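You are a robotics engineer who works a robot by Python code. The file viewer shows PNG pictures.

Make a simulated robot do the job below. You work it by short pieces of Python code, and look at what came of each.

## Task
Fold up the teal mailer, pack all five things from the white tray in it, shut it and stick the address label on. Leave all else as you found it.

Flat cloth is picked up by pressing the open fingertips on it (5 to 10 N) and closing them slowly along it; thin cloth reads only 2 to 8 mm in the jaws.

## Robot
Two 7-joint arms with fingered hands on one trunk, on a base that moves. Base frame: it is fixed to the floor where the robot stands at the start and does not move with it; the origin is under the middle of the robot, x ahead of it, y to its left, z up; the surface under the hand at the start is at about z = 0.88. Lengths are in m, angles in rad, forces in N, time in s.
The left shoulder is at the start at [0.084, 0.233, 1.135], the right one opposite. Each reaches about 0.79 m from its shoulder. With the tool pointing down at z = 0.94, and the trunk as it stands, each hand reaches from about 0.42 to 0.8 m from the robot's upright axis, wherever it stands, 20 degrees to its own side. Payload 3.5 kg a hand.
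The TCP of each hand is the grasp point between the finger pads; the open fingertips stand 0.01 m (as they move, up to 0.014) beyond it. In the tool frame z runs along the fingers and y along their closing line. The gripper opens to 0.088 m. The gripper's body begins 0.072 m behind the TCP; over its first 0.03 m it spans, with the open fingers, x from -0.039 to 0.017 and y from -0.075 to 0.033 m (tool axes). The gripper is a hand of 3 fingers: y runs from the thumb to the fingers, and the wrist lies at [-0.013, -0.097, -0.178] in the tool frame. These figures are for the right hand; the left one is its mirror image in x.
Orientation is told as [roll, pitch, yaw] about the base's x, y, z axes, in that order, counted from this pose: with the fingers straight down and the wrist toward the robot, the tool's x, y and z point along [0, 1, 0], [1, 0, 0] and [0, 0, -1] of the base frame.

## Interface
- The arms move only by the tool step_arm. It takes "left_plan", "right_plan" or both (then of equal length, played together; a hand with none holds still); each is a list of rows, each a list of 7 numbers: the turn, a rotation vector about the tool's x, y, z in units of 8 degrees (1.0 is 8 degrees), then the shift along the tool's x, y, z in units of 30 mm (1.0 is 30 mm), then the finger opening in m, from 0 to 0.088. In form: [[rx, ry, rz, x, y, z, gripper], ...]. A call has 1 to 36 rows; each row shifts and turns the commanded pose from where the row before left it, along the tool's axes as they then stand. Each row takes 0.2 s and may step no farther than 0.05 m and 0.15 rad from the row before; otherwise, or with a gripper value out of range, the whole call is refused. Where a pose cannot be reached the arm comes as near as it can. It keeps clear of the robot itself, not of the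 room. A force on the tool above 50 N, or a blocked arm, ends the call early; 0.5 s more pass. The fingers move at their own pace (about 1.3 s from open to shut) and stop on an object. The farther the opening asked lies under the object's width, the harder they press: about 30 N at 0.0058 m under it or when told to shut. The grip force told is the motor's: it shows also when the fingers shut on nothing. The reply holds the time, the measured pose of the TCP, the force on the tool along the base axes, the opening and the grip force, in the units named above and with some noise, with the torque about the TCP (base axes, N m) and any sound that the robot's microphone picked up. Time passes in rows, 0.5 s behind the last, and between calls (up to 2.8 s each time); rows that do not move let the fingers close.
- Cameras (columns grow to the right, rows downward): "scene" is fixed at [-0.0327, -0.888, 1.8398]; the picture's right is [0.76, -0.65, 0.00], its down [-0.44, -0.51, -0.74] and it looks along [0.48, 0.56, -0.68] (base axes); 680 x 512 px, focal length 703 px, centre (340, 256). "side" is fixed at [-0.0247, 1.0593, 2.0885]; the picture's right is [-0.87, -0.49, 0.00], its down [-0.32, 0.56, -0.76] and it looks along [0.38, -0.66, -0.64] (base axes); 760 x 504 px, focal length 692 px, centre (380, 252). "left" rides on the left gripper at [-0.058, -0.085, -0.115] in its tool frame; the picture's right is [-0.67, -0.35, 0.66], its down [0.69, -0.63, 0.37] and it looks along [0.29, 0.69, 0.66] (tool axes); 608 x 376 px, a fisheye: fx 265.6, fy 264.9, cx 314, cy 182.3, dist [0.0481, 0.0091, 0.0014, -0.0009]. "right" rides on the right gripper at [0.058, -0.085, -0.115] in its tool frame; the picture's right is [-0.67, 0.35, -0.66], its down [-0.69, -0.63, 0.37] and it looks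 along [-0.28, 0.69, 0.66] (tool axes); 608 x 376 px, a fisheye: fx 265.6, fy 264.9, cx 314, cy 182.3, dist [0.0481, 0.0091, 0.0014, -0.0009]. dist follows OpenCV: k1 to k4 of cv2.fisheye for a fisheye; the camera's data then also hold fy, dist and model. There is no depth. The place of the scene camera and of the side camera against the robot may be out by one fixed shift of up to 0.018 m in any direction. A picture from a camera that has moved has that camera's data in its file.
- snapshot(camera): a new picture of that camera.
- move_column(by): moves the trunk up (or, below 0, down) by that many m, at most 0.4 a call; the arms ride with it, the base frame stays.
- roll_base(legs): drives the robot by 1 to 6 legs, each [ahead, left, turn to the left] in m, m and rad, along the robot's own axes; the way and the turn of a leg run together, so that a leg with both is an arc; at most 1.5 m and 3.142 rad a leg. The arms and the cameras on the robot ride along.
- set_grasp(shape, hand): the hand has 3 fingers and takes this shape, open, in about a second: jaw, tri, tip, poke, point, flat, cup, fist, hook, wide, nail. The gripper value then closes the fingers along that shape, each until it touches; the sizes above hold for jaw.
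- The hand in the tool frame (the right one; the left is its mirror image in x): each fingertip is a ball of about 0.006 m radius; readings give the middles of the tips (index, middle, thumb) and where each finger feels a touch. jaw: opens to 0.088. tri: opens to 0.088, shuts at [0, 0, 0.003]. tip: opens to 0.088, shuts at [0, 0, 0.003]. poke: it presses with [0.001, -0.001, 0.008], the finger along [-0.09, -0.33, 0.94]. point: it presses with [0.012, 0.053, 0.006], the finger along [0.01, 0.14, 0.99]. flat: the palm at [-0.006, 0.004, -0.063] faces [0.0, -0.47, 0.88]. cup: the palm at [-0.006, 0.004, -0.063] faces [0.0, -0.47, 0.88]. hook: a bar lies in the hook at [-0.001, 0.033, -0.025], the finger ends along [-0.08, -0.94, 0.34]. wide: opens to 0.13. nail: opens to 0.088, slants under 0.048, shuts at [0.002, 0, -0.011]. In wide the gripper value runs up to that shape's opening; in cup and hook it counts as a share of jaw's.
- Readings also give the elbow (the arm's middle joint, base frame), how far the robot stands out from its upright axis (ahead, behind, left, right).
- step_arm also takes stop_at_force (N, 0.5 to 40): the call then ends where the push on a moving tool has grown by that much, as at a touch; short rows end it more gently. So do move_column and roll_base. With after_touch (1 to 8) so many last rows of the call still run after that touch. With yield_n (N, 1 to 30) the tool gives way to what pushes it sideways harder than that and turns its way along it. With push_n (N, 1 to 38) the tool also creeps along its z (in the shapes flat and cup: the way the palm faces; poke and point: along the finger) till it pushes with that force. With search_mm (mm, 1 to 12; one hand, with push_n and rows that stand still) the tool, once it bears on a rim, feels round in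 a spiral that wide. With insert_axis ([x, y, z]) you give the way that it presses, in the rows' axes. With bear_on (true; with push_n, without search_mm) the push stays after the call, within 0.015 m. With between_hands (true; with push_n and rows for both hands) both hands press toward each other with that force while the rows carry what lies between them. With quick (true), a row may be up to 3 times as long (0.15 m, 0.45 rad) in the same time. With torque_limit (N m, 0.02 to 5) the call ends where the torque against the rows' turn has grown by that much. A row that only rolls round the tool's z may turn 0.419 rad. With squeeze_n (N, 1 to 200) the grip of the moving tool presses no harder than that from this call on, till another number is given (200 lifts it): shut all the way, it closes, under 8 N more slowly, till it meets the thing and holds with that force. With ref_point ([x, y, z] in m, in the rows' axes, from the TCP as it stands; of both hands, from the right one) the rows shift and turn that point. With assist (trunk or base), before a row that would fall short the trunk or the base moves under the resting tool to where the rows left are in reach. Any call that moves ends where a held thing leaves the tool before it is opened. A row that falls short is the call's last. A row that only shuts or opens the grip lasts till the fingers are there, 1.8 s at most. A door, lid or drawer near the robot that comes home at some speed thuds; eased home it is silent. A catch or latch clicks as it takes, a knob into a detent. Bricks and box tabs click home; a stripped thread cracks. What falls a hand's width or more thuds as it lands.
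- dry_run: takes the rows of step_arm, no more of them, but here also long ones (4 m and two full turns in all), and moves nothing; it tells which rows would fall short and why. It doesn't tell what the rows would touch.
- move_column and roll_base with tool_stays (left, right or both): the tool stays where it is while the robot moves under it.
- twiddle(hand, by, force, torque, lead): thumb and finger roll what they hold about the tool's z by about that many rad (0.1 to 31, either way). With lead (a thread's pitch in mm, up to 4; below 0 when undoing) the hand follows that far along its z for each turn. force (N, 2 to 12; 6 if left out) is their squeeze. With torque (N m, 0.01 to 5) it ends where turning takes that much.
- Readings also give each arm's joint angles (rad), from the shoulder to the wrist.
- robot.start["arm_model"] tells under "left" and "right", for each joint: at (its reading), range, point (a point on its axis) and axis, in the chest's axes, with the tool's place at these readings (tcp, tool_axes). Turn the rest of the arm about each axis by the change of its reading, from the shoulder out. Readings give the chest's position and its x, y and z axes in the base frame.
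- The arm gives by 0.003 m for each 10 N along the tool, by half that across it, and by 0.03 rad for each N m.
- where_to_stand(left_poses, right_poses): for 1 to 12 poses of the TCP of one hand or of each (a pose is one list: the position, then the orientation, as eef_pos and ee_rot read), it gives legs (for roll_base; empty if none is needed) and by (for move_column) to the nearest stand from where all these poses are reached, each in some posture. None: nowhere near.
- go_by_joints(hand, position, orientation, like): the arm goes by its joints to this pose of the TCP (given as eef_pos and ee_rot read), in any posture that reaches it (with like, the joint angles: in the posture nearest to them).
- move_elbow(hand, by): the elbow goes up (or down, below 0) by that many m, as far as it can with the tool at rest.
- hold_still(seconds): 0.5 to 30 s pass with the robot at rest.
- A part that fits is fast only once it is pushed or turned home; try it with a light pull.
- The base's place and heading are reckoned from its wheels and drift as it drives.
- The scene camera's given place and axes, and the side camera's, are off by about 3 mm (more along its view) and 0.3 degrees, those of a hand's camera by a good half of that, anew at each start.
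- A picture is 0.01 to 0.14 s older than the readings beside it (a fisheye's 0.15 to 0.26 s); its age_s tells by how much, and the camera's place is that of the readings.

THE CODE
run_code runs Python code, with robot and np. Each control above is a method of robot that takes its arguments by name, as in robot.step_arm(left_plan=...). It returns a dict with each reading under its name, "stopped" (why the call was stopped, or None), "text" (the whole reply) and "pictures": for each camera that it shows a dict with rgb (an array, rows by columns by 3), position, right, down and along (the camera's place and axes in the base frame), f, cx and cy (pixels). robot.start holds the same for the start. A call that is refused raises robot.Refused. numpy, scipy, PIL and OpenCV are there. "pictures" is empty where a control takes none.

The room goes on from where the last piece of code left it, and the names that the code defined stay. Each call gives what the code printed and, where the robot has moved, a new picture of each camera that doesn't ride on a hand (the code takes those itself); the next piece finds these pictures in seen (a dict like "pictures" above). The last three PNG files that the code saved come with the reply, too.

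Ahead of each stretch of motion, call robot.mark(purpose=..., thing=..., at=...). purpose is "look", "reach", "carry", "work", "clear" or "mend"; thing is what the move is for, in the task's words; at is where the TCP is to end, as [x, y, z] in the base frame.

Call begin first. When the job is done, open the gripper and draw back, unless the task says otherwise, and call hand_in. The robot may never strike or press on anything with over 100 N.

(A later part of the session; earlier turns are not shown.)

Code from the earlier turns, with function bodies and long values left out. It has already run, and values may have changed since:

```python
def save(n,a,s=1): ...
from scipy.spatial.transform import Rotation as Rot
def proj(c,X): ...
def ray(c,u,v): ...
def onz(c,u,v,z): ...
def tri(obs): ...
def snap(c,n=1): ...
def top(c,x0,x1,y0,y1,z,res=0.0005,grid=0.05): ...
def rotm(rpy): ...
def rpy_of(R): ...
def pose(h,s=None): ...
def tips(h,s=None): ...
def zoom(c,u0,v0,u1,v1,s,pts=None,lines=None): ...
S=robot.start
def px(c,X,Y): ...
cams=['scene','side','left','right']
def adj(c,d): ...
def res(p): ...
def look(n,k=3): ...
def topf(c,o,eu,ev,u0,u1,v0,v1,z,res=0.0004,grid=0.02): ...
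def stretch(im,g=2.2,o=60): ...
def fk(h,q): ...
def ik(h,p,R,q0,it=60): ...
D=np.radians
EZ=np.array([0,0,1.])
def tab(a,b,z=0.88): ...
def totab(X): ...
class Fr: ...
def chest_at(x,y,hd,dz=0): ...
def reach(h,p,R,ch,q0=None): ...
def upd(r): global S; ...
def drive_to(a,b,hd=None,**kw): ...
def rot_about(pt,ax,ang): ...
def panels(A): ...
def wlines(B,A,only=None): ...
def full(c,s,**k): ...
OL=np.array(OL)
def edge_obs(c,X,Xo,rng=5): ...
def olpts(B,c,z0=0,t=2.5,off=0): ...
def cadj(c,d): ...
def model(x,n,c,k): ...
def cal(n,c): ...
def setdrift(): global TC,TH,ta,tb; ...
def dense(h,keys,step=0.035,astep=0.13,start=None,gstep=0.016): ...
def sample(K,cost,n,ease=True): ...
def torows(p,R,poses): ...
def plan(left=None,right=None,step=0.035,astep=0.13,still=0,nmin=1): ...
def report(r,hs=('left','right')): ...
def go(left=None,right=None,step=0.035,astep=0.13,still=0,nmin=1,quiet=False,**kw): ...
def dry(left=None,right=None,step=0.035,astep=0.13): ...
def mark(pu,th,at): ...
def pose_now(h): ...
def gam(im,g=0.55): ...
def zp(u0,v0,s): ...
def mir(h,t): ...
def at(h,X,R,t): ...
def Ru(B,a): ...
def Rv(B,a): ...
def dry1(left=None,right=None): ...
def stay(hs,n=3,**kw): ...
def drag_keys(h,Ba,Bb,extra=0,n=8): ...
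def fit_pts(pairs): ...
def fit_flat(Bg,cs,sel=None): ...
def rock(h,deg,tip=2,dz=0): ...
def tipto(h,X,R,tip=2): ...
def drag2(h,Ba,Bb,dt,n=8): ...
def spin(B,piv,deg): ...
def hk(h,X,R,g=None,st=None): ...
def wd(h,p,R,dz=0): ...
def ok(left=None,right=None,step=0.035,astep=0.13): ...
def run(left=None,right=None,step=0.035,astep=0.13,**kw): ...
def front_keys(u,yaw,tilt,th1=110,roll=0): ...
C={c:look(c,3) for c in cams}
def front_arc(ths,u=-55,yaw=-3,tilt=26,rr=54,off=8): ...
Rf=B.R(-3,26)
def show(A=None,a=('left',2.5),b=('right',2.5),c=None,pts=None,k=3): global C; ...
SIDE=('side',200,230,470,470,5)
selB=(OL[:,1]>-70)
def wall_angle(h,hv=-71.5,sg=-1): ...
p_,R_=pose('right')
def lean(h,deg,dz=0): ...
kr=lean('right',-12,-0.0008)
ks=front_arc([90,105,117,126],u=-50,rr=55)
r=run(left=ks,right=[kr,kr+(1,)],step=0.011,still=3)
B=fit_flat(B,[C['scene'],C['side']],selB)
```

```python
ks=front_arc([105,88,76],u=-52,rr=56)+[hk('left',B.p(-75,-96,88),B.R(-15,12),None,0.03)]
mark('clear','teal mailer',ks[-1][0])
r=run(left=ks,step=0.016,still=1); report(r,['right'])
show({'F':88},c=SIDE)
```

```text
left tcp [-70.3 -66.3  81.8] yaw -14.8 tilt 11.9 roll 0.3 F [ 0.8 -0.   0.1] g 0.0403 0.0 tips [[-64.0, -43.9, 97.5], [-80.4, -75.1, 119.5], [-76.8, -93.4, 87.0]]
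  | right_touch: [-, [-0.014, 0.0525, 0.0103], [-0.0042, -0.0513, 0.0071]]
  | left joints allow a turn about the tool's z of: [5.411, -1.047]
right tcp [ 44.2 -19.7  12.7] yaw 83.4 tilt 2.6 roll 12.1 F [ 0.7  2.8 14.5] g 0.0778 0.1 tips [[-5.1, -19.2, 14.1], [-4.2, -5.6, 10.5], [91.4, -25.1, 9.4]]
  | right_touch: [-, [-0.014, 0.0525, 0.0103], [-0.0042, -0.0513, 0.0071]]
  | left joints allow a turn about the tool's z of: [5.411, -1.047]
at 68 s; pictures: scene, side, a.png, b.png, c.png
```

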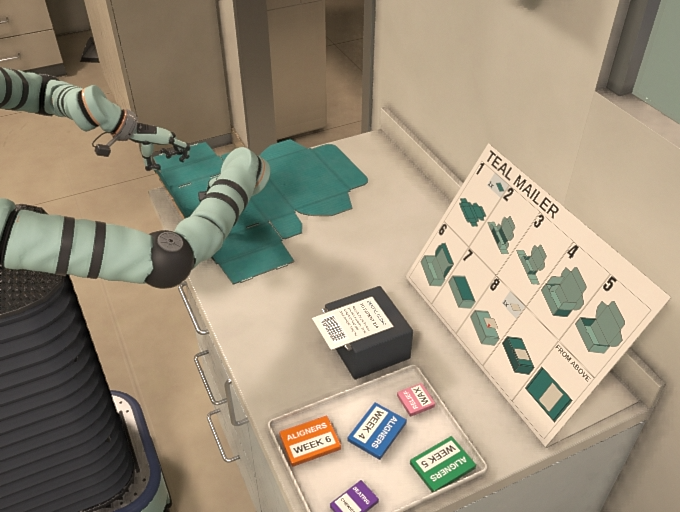

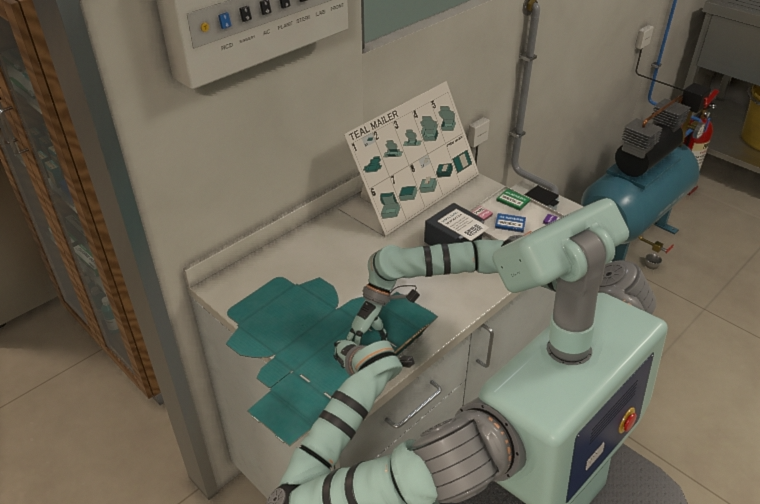

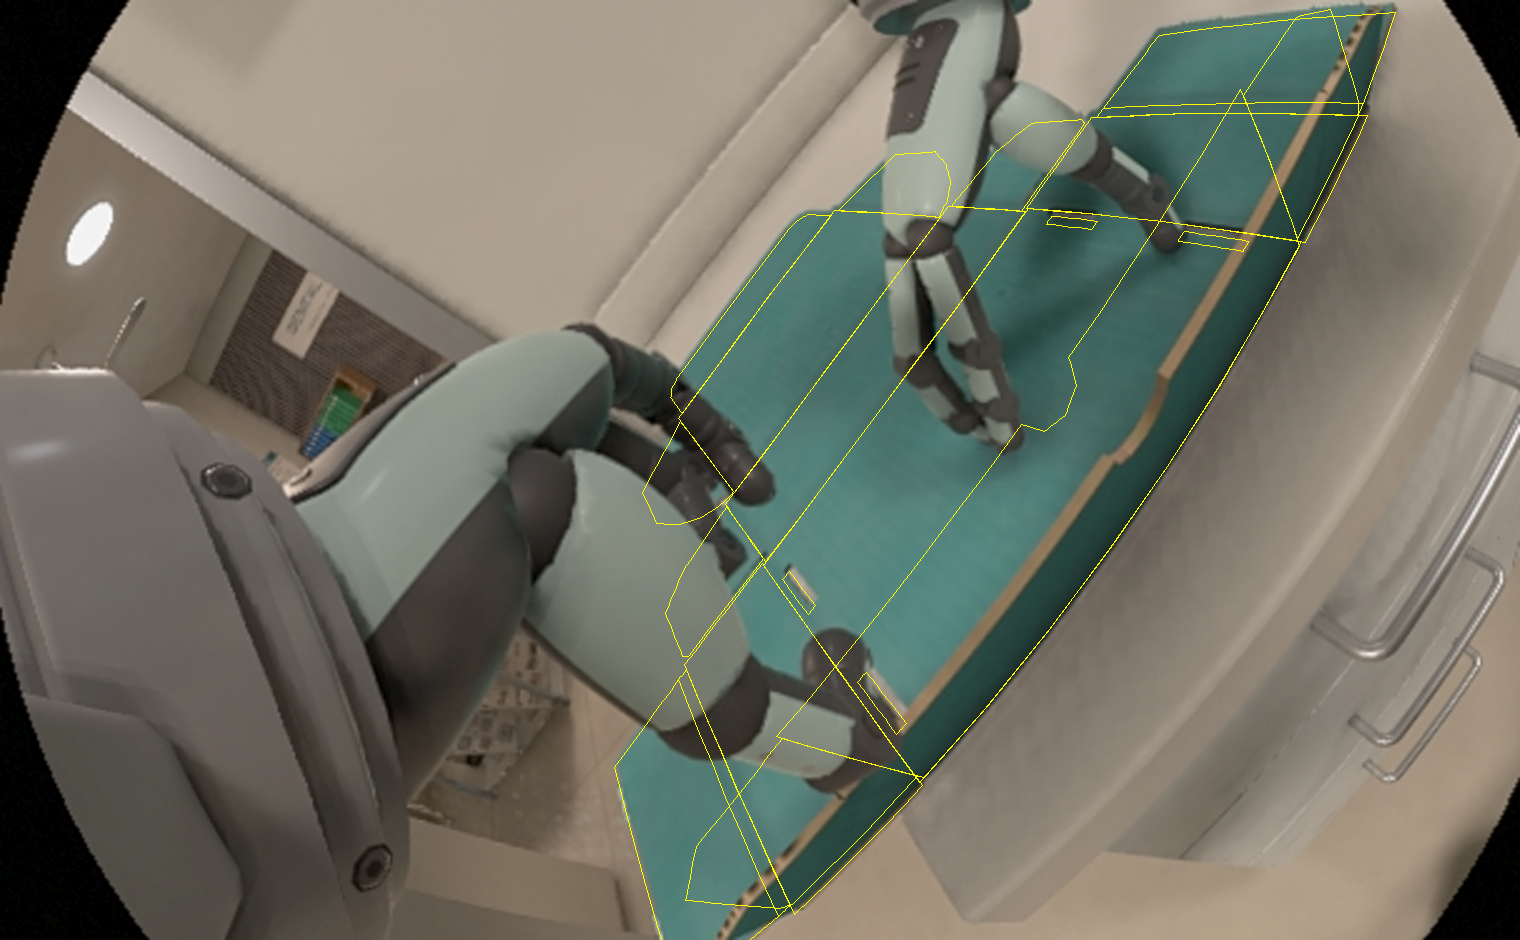

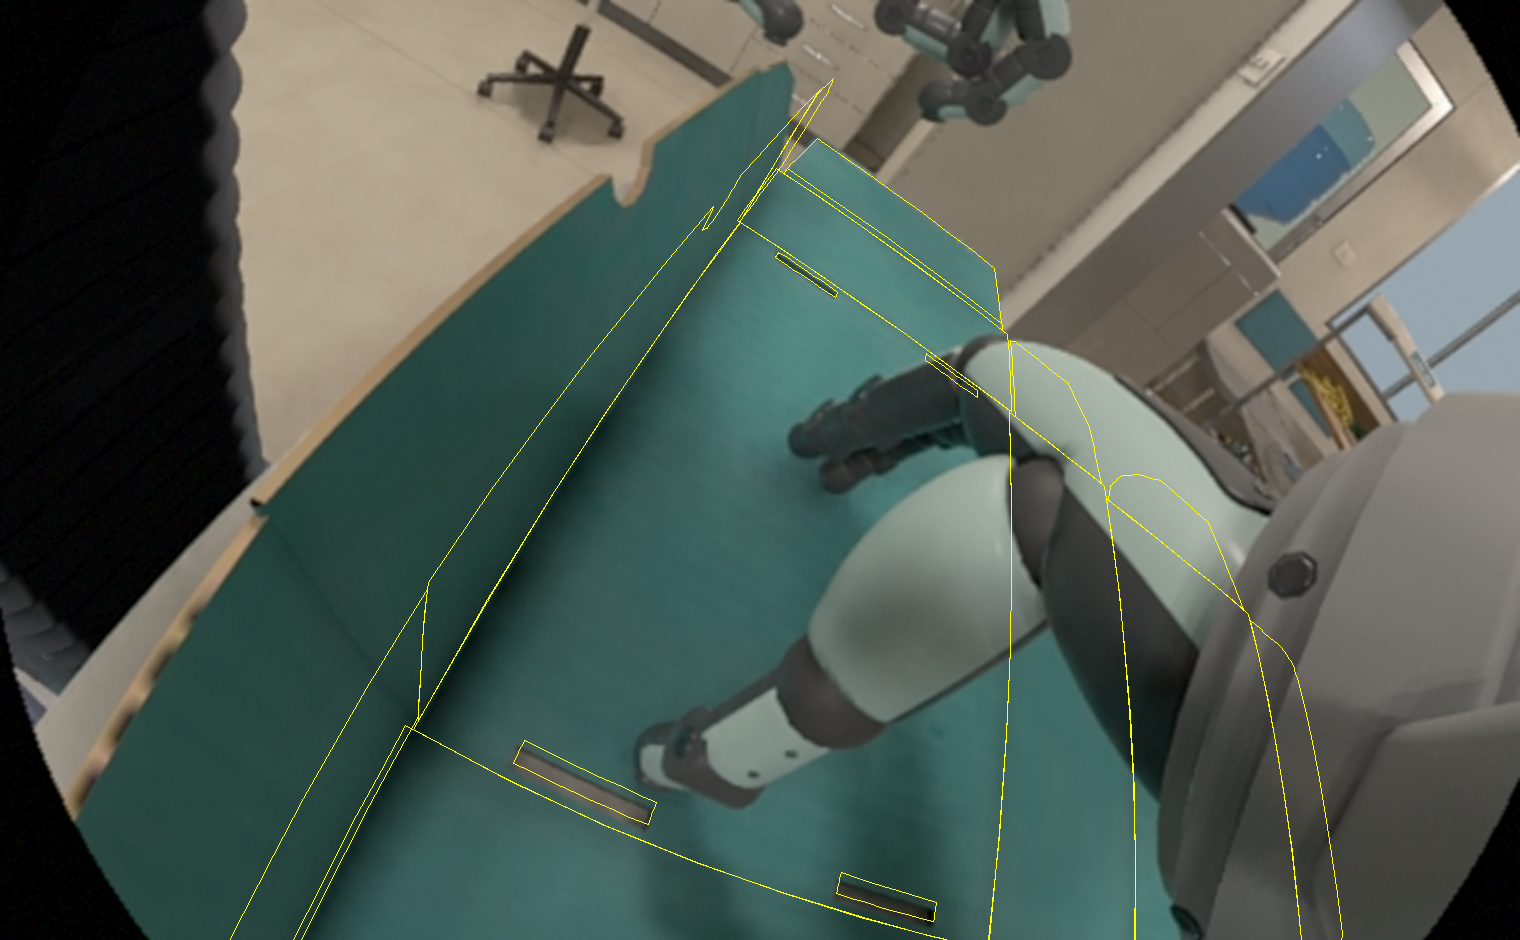

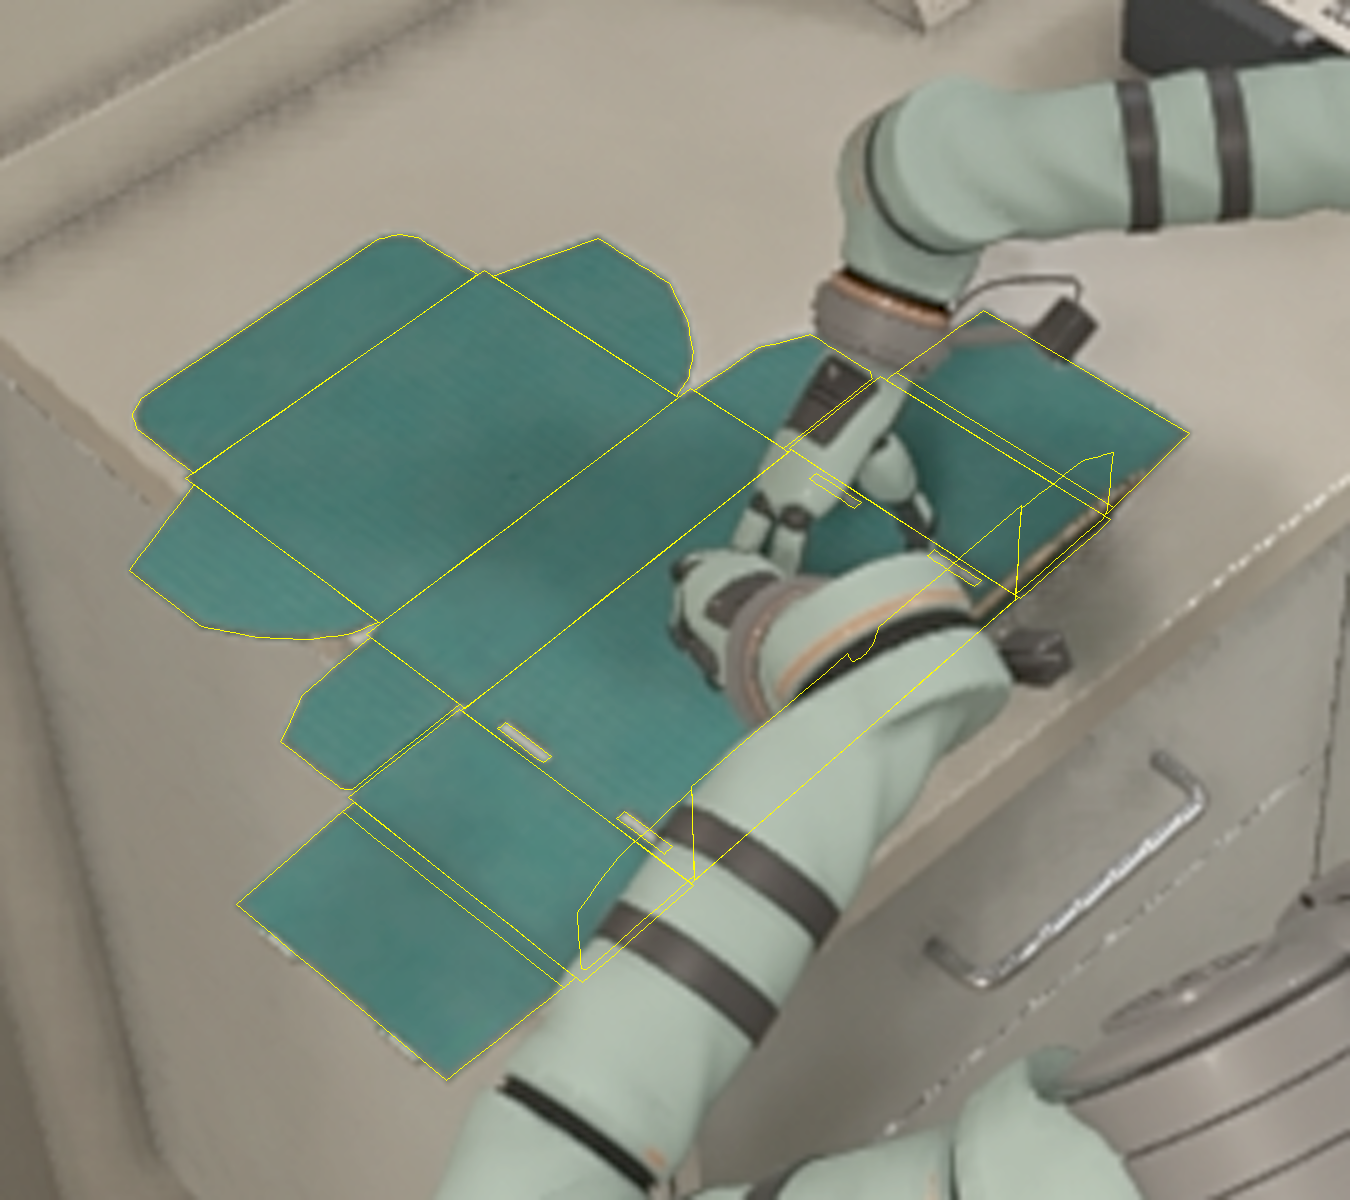

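```python
def hit_u(c,uv,u):
    o,d=ray(c,*uv); t=((u/1000)-(o-B.o)@B.u)/(d@B.u); return B.inv(o+t*d)
z25=zp(0,0,2.5)
X,e=tri([(C['left'],*z25(1163,375)),(C['right'],*z25(609,180))]); q=B.inv(X); print(q,e,np.degrees(np.arctan2(q[2]-1.5,-71.5-q[1])))
X,e=tri([(C['left'],*z25(1323,92)),(C['right'],*z25(258,503))]); q=B.inv(X); print(q,e,np.degrees(np.arctan2(q[2]-1.5,-71.5-q[1])))
show({'F':60})
```

```text
[ 15.4908 -95.286   62.325 ] [0.0008, 0.0008] 68.64170793156438
[108.2826 -96.0248  63.8245] [0.001, 0.001] 68.52028767527955
at 72 s; pictures: a.png, b.png
```

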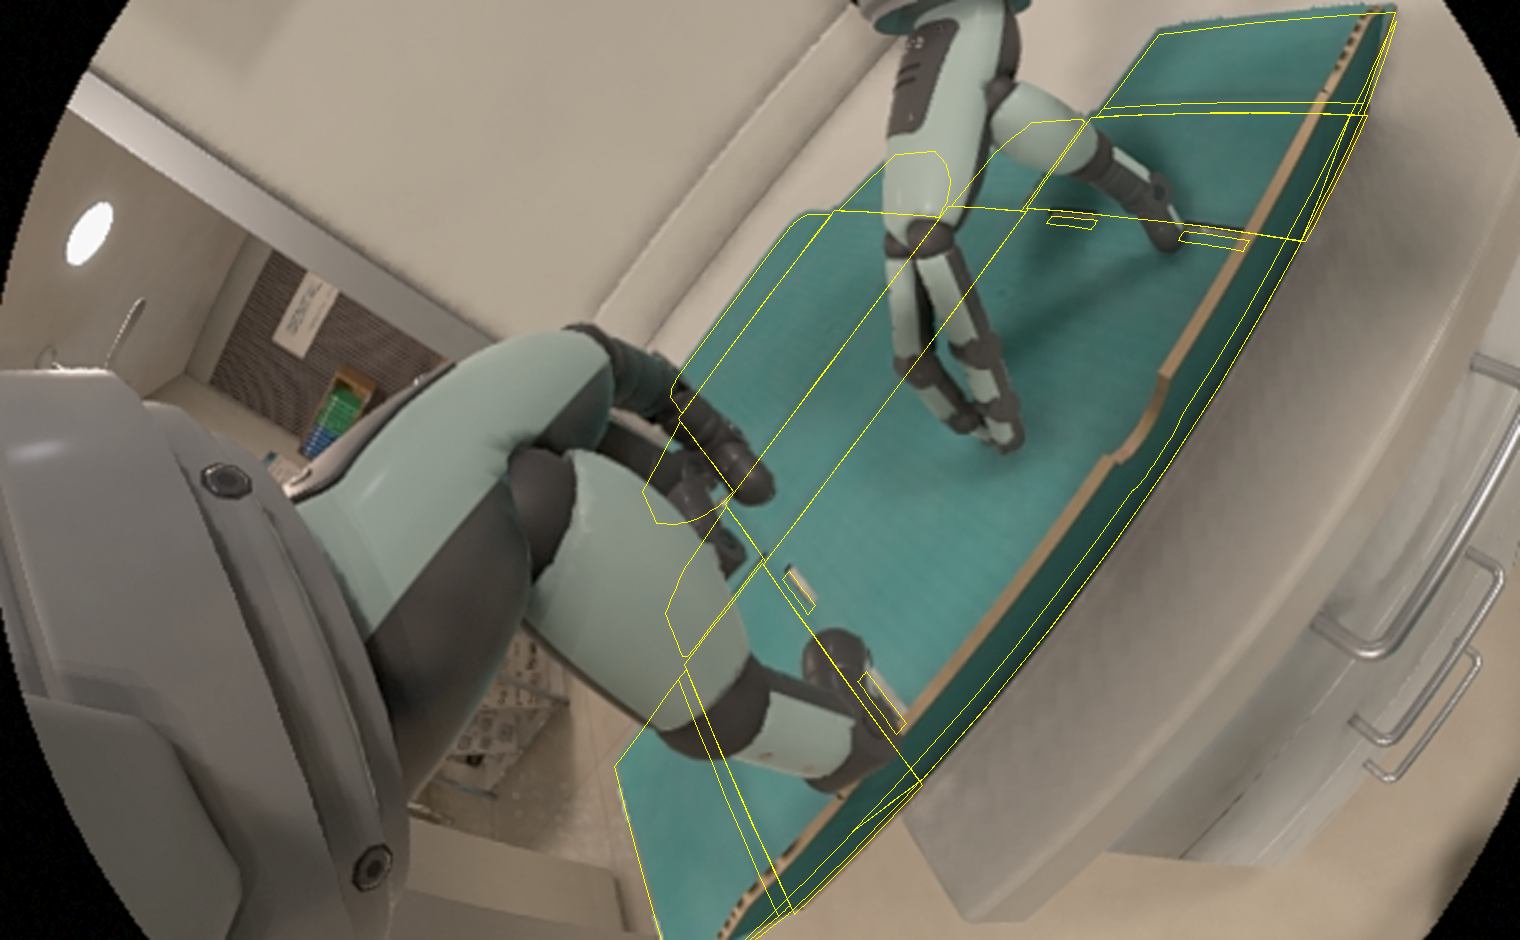

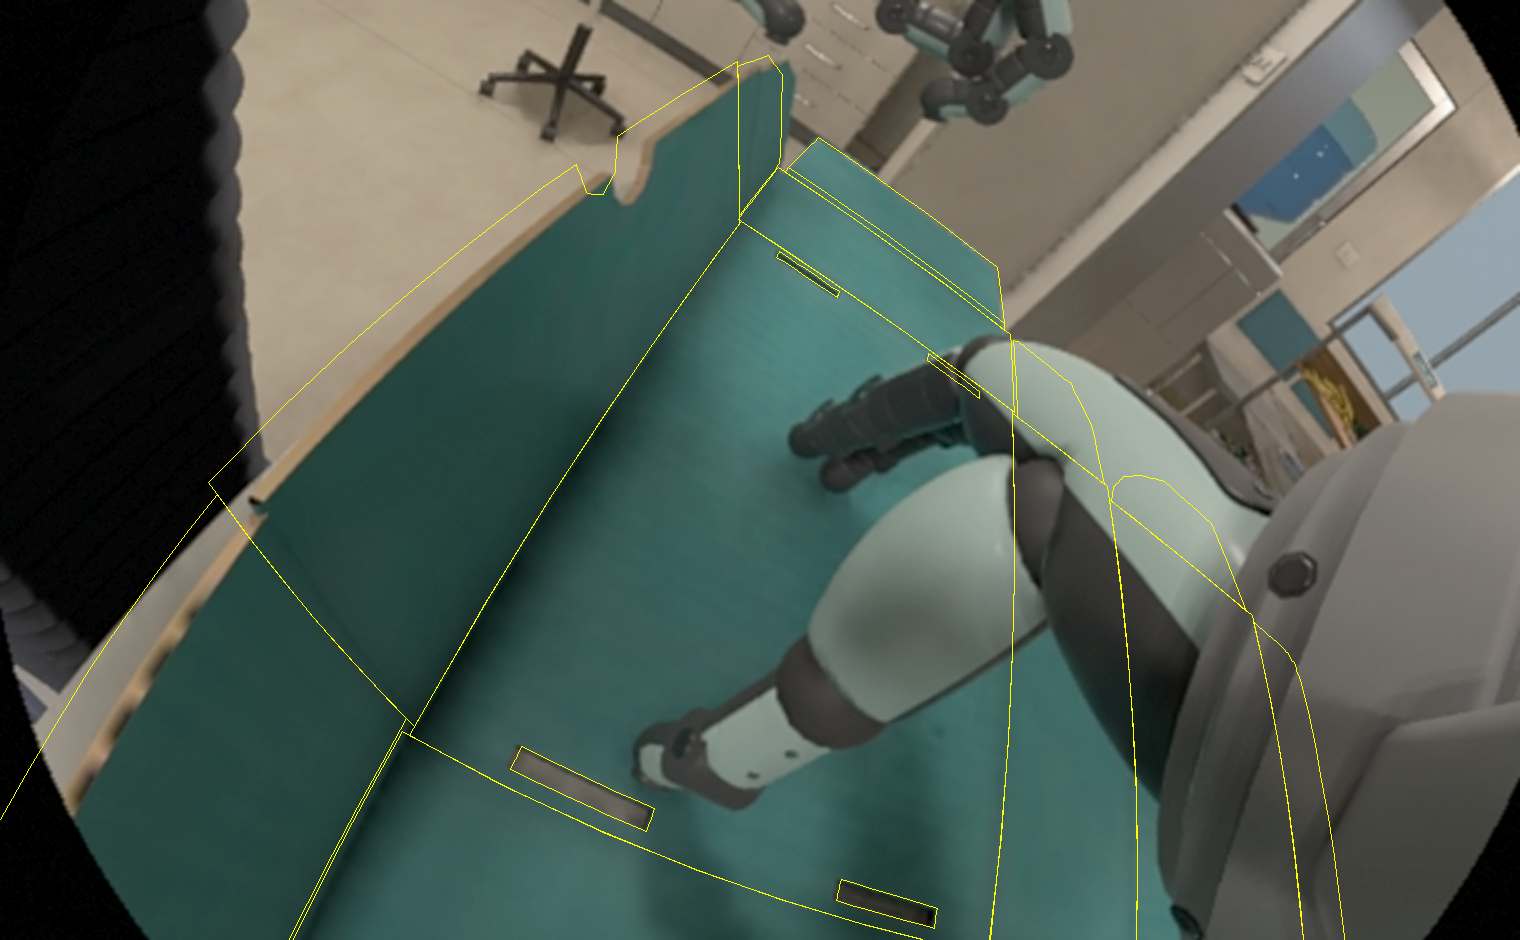

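```python
r0=upd(robot.hold_still(seconds=0.6)); F0=np.array(r0['left_mean force']); print(F0)
ks=[hk('left',B.p(-62,-108,72),B.R(-8,14),None,0.03)]+front_arc([64,80],u=-55,rr=54)
mark('work','teal mailer',ks[-1][0])
r=run(left=ks,step=0.012,still=4); print(wall_angle('left'),np.array(r['left_mean force'])-F0)
show({'F':80},b=None)
```

```text
[0.3  0.09 0.22]
left tcp [-55.  -60.   45.8] yaw -3.1 tilt 12.1 roll -0.1 F [ 0.5 -0.4 -1.2] g 0.0421 0.1 tips [[-53.4, -36.9, 61.6], [-63.4, -70.8, 83.4], [-55.6, -89.6, 51.6]]
  | left_mean force: [-0.98, 0.25, -0.57]
  | left_touch: [-, -, [-0.0006, -0.0214, -0.0124]]
  | right_mean force: [1.74, -1.69, 14.79]
  | right_touch: [-, [-0.0129, 0.0519, 0.0091], [-0.0036, -0.0503, 0.0072]]
  | left joints allow a turn about the tool's z of: [5.585, -1.047]
(np.float64(78.64750834215045), np.float64(52.81169186375361)) [-1.28  0.16 -0.79]
at 79 s; pictures: scene, side, a.png
```

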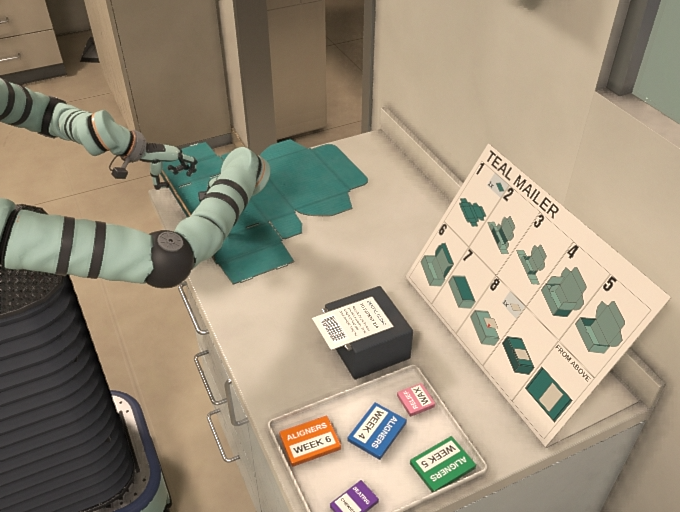

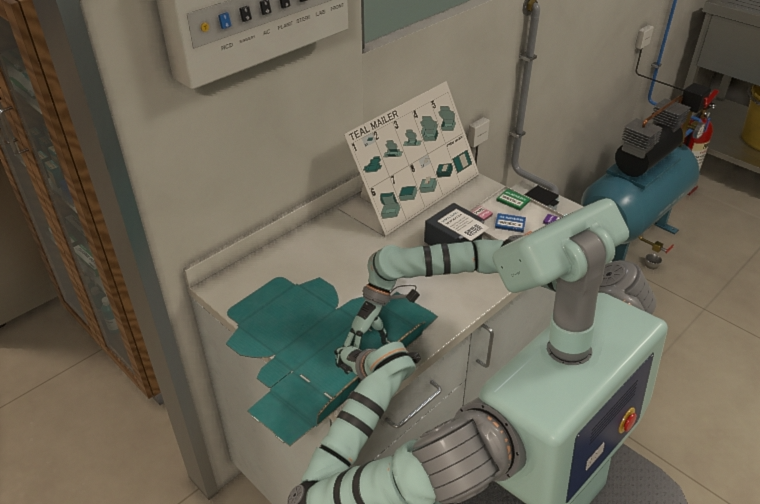

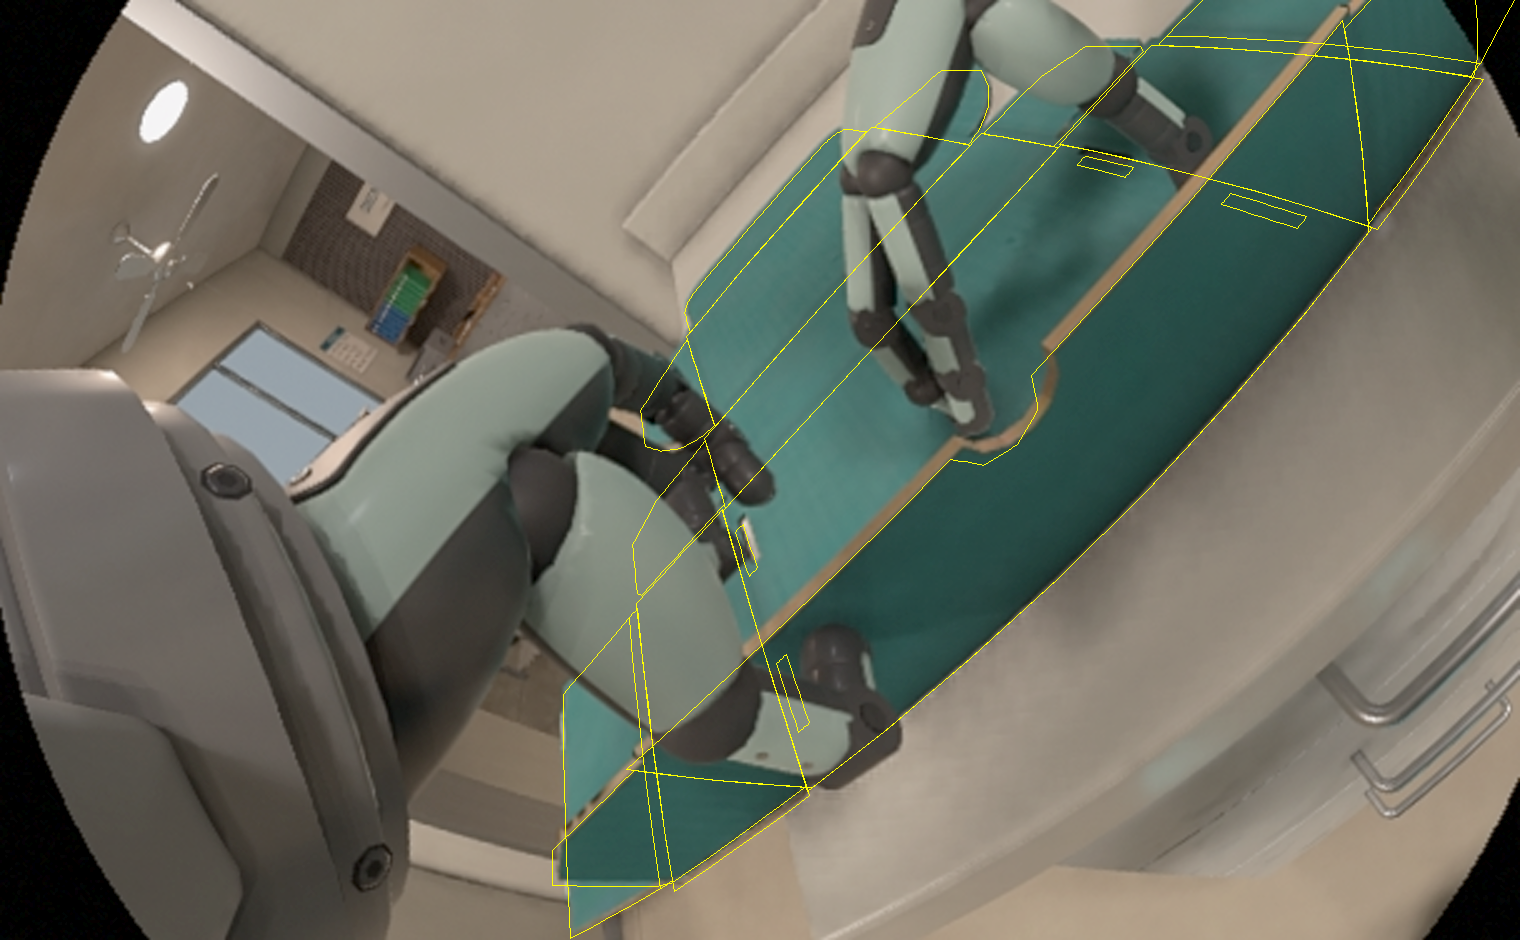

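```python
mark('reach','teal mailer',B.p(42,34,12))
pr=B.inv(pose('right')[0])
r=run(left=[front_arc([64])[0]+(0.004,),front_arc([63.5])[0]+(0.0002,)],right=[(B.p(pr[0],pr[1]+2,22),None,None,0.01),(B.p(42,34,21),B.R(86,0.5),None,0.025),(B.p(42,34,14),B.R(86,0.5),None,0.01)])
r=stay(['right'],4,push_n=14,bear_on=True)
C={n:look(n,2) for n in cams}; B=fit_flat(B,[C['scene'],C['side']],selB); report(S)
```

```text
left tcp [-54.4 -74.4  44.8] yaw -2.8 tilt 14.7 roll -0.1 F [0.1 0.  0.8] g 0.042 0.1 tips [[-52.9, -52.0, 61.7], [-62.8, -87.0, 81.8], [-54.7, -104.3, 49.3]]
right tcp [41.3 31.7 11.5] yaw 86.8 tilt 0.5 roll 0.1 F [ 3.3 -3.7 11.1] g 0.0874 0.1 tips [[-7.9, 29.6, 10.0], [-6.1, 42.3, 8.7], [91.1, 28.8, 10.0]]
  | right_touch: [-, [-0.0101, 0.0523, 0.0087], -]
  | left joints allow a turn about the tool's z of: [5.76, -0.873]
  | right joints allow a turn about the tool's z of: [2.618, -0.524]
right tcp [40.5 29.9 10.9] yaw 86.9 tilt 0.8 roll -0.2 F [ 2.5 -5.4 14. ] g 0.0874 0.0 tips [[-8.8, 27.7, 9.7], [-8.4, 40.9, 8.3], [91.0, 27.3, 9.9]]
  | left_mean force: [0.03, -0.2, 0.01]
  | right_mean force: [-5.03, -1.85, 12.93]
  | right_still pressing with: 14
  | right_touch: [-, [-0.0081, 0.0534, 0.0097], [-0.0003, -0.0505, 0.0066]]
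  | right joints allow a turn about the tool's z of: [2.618, -0.524]
fit [116, 134] 0.24 [0.1171 0.1248 0.88  ] 3.66
left tcp [-54.6 -74.4  44.9] yaw -2.7 tilt 14.7 roll -0.1 F [ 0.1 -0.3  0.2] g 0.042 0.1 tips [[-53.1, -52.0, 61.8], [-63.0, -87.0, 81.9], [-54.9, -104.3, 49.4]]
right tcp [40.5 30.  10.9] yaw 86.9 tilt 0.8 roll -0.2 F [ 2.5 -5.4 14. ] g 0.0874 0.0 tips [[-8.7, 27.8, 9.7], [-8.3, 41.0, 8.3], [91.1, 27.4, 9.9]]
  | left_mean force: [0.03, -0.2, 0.01]
  | right_mean force: [-5.03, -1.85, 12.93]
  | right_still pressing with: 14
  | right_touch: [-, [-0.0081, 0.0534, 0.0097], [-0.0003, -0.0505, 0.0066]]
  | right joints allow a turn about the tool's z of: [2.618, -0.524]
at 82 s; pictures: scene, side
```

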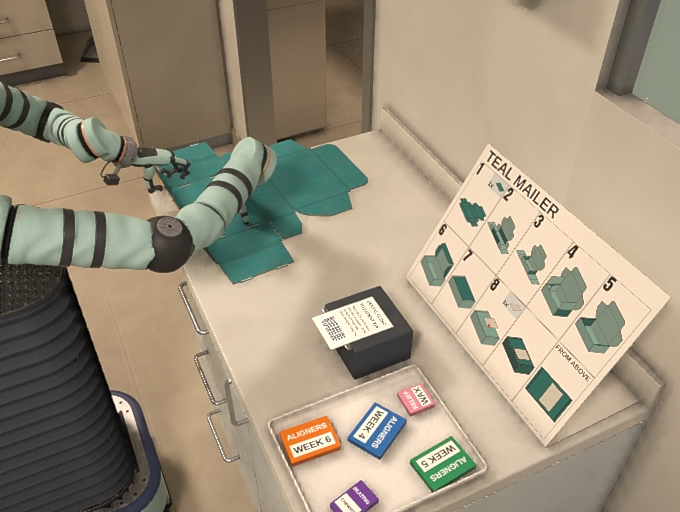

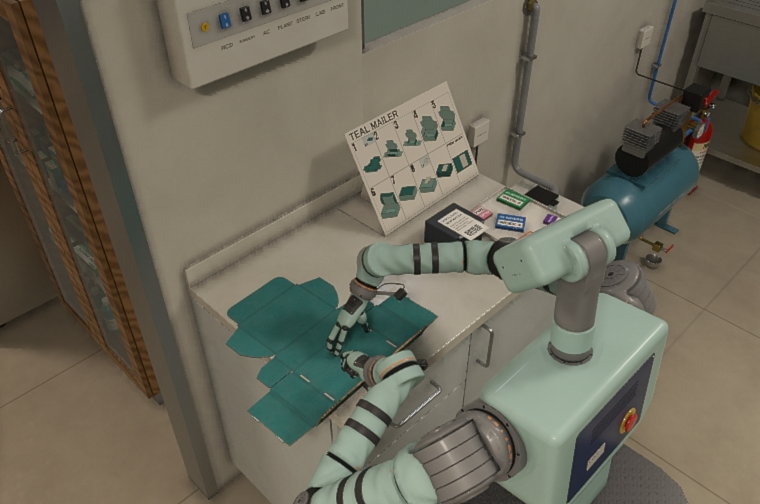

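```python
ks=front_arc([80,100,120,138,153],u=-55,rr=53,off=7.5)
mark('work','teal mailer',ks[-1][0])
r=run(left=ks,step=0.013,still=3); print(wall_angle('left'))
show({'F':150})
```

```text
left tcp [-54.6  -5.2  26.3] yaw -3.4 tilt -0.6 roll -0.2 F [ -0.1 -14.5  14.6] g 0.0412 0.0 tips [[-52.7, 20.9, 36.6], [-62.6, -7.4, 65.4], [-55.1, -33.5, 37.4]]
  | left_mean force: [-13.14, 3.45, 14.21]
  | left_touch: [-, -, [0.0017, -0.0245, -0.004]]
  | right_mean force: [3.54, -1.13, 12.29]
  | right_still pressing with: 14
  | right_touch: [-, [-0.0078, 0.0555, 0.0086], [0.0013, -0.0508, 0.007]]
  | left joints allow a turn about the tool's z of: [5.236, -1.222]
(np.float64(145.91588593132275), np.float64(51.94373311655359))
at 84 s; pictures: scene, side, a.png, b.png
```

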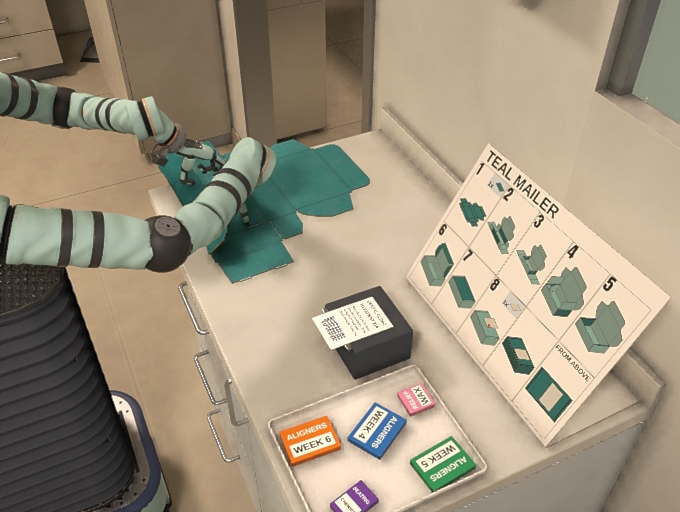

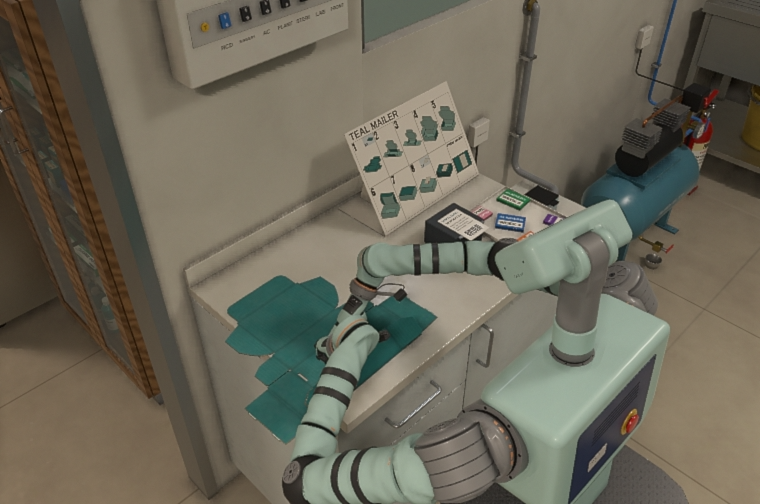

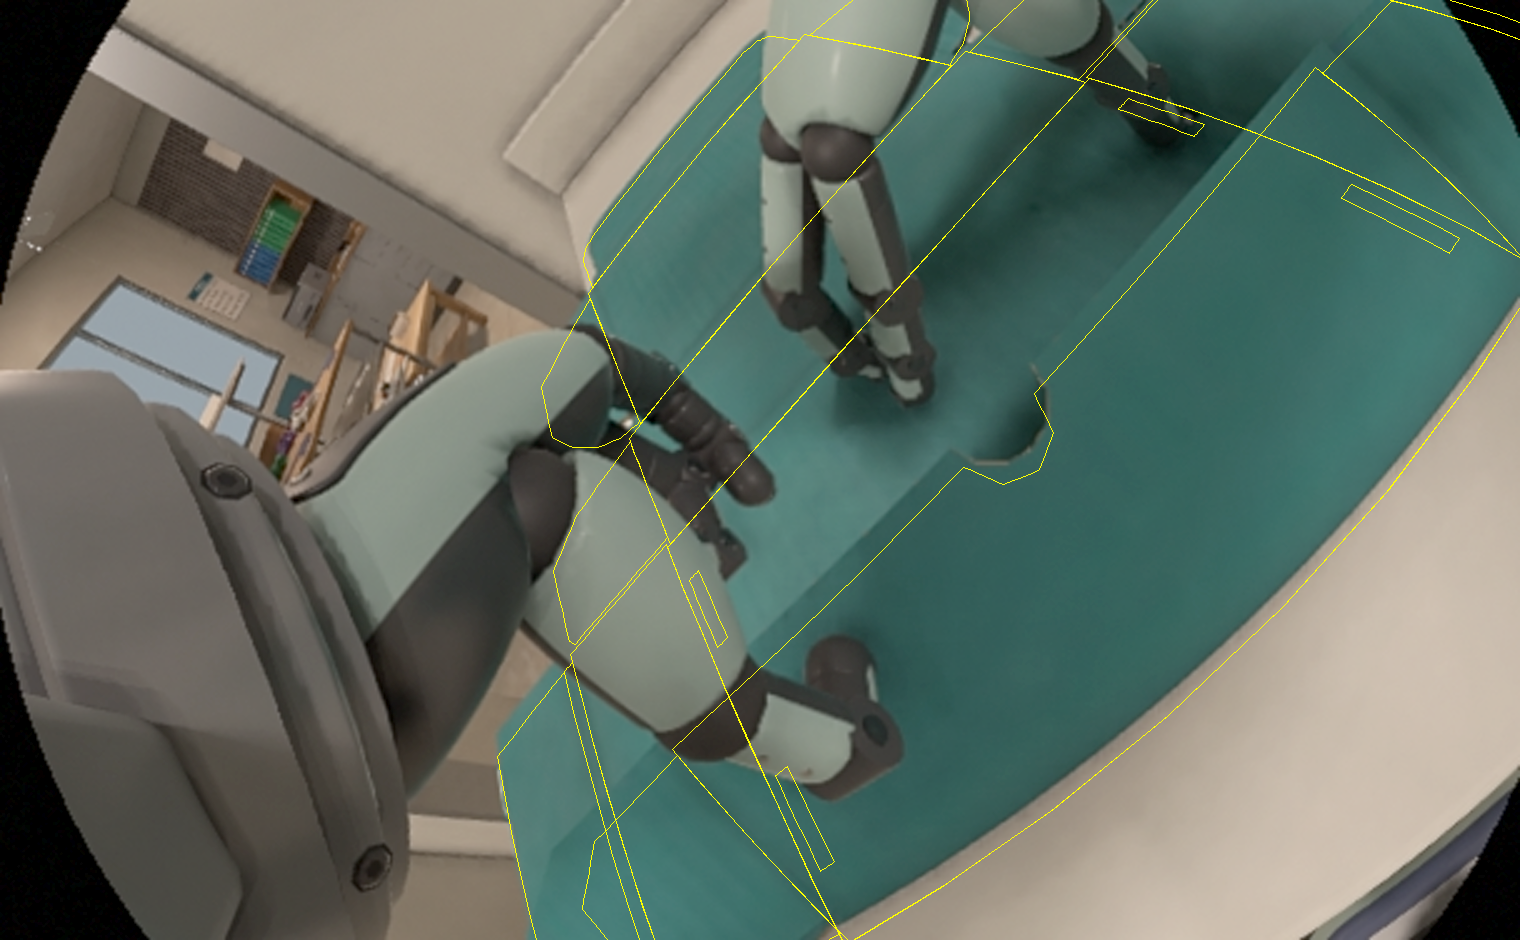

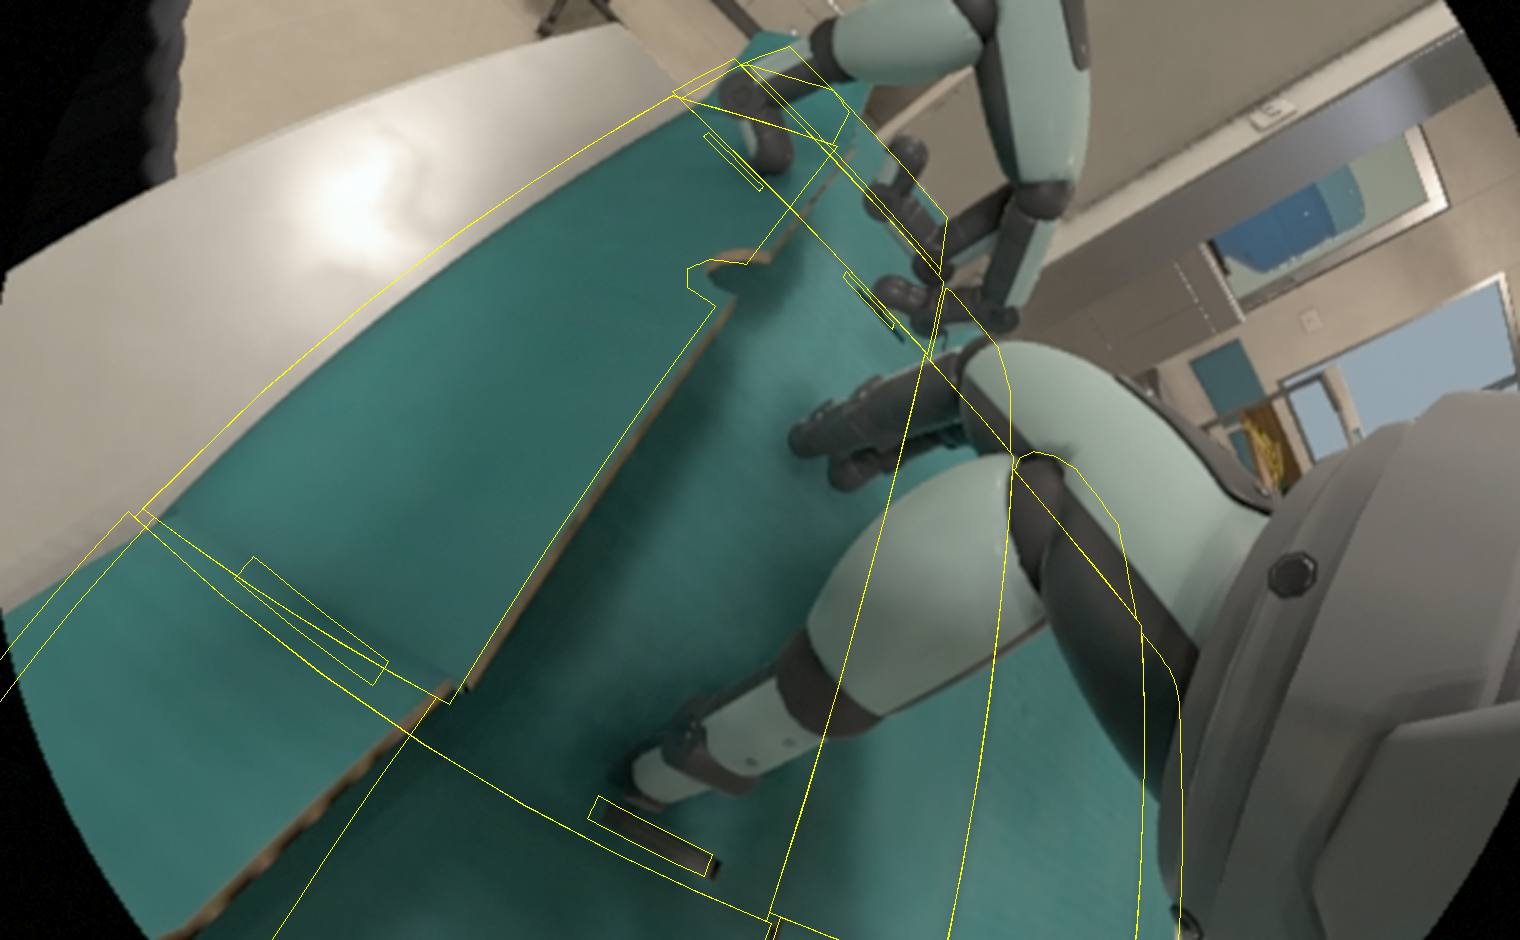

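```python
B=fit_flat(B,[C['scene'],C['side']],selB); print(wall_angle('left'))
def cmdpose(h):
    p,R=pose(h); F=np.array(S.get(h+'_mean force',S[h+'_ft_force']))
    if np.linalg.norm(F)<2: return p,R
    Ft=R.T@F; return p-R@(Ft*np.array([0.00015,0.00015,0.0003])),R
_dense=dense
def dense(h,keys,step=0.035,astep=0.13,start=None,gstep=0.016): return _dense(h,keys,step,astep,cmdpose(h),gstep)
ks=front_arc([130,110,92,76],u=-55,rr=54)+[hk('left',B.p(-75,-96,88),B.R(-15,12),None,0.03)]
mark('clear','teal mailer',ks[-1][0])
r=run(left=ks,step=0.018,still=1); report(r,['right'])
show({'F':85})
```

```text
fit [103, 130] 0.19 [0.1154 0.1284 0.88  ] 2.53
(np.float64(142.6691237676825), np.float64(48.53031673245218))
left tcp [-69.7 -66.7  78.5] yaw -14.7 tilt 12.0 roll 0.1 F [ 0.2 -0.9  0.8] g 0.0403 0.1 tips [[-63.4, -44.3, 94.3], [-79.9, -75.6, 116.1], [-76.6, -94.9, 83.4]]
  | right_still pressing with: 14
  | right_touch: [-, [-0.0077, 0.0529, 0.0088], -]
  | left joints allow a turn about the tool's z of: [5.411, -1.047]
right tcp [39.6 30.9 11.6] yaw 87.5 tilt 1.1 roll -0.2 F [-1.2  3.2 14.1] g 0.082 0.0 tips [[-9.6, 28.2, 10.7], [-10.1, 42.1, 9.3], [89.8, 28.2, 9.8]]
  | right_still pressing with: 14
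  | right_touch: [-, [-0.0077, 0.0529, 0.0088], -]
  | left joints allow a turn about the tool's z of: [5.411, -1.047]
at 89 s; pictures: scene, side, a.png, b.png
```

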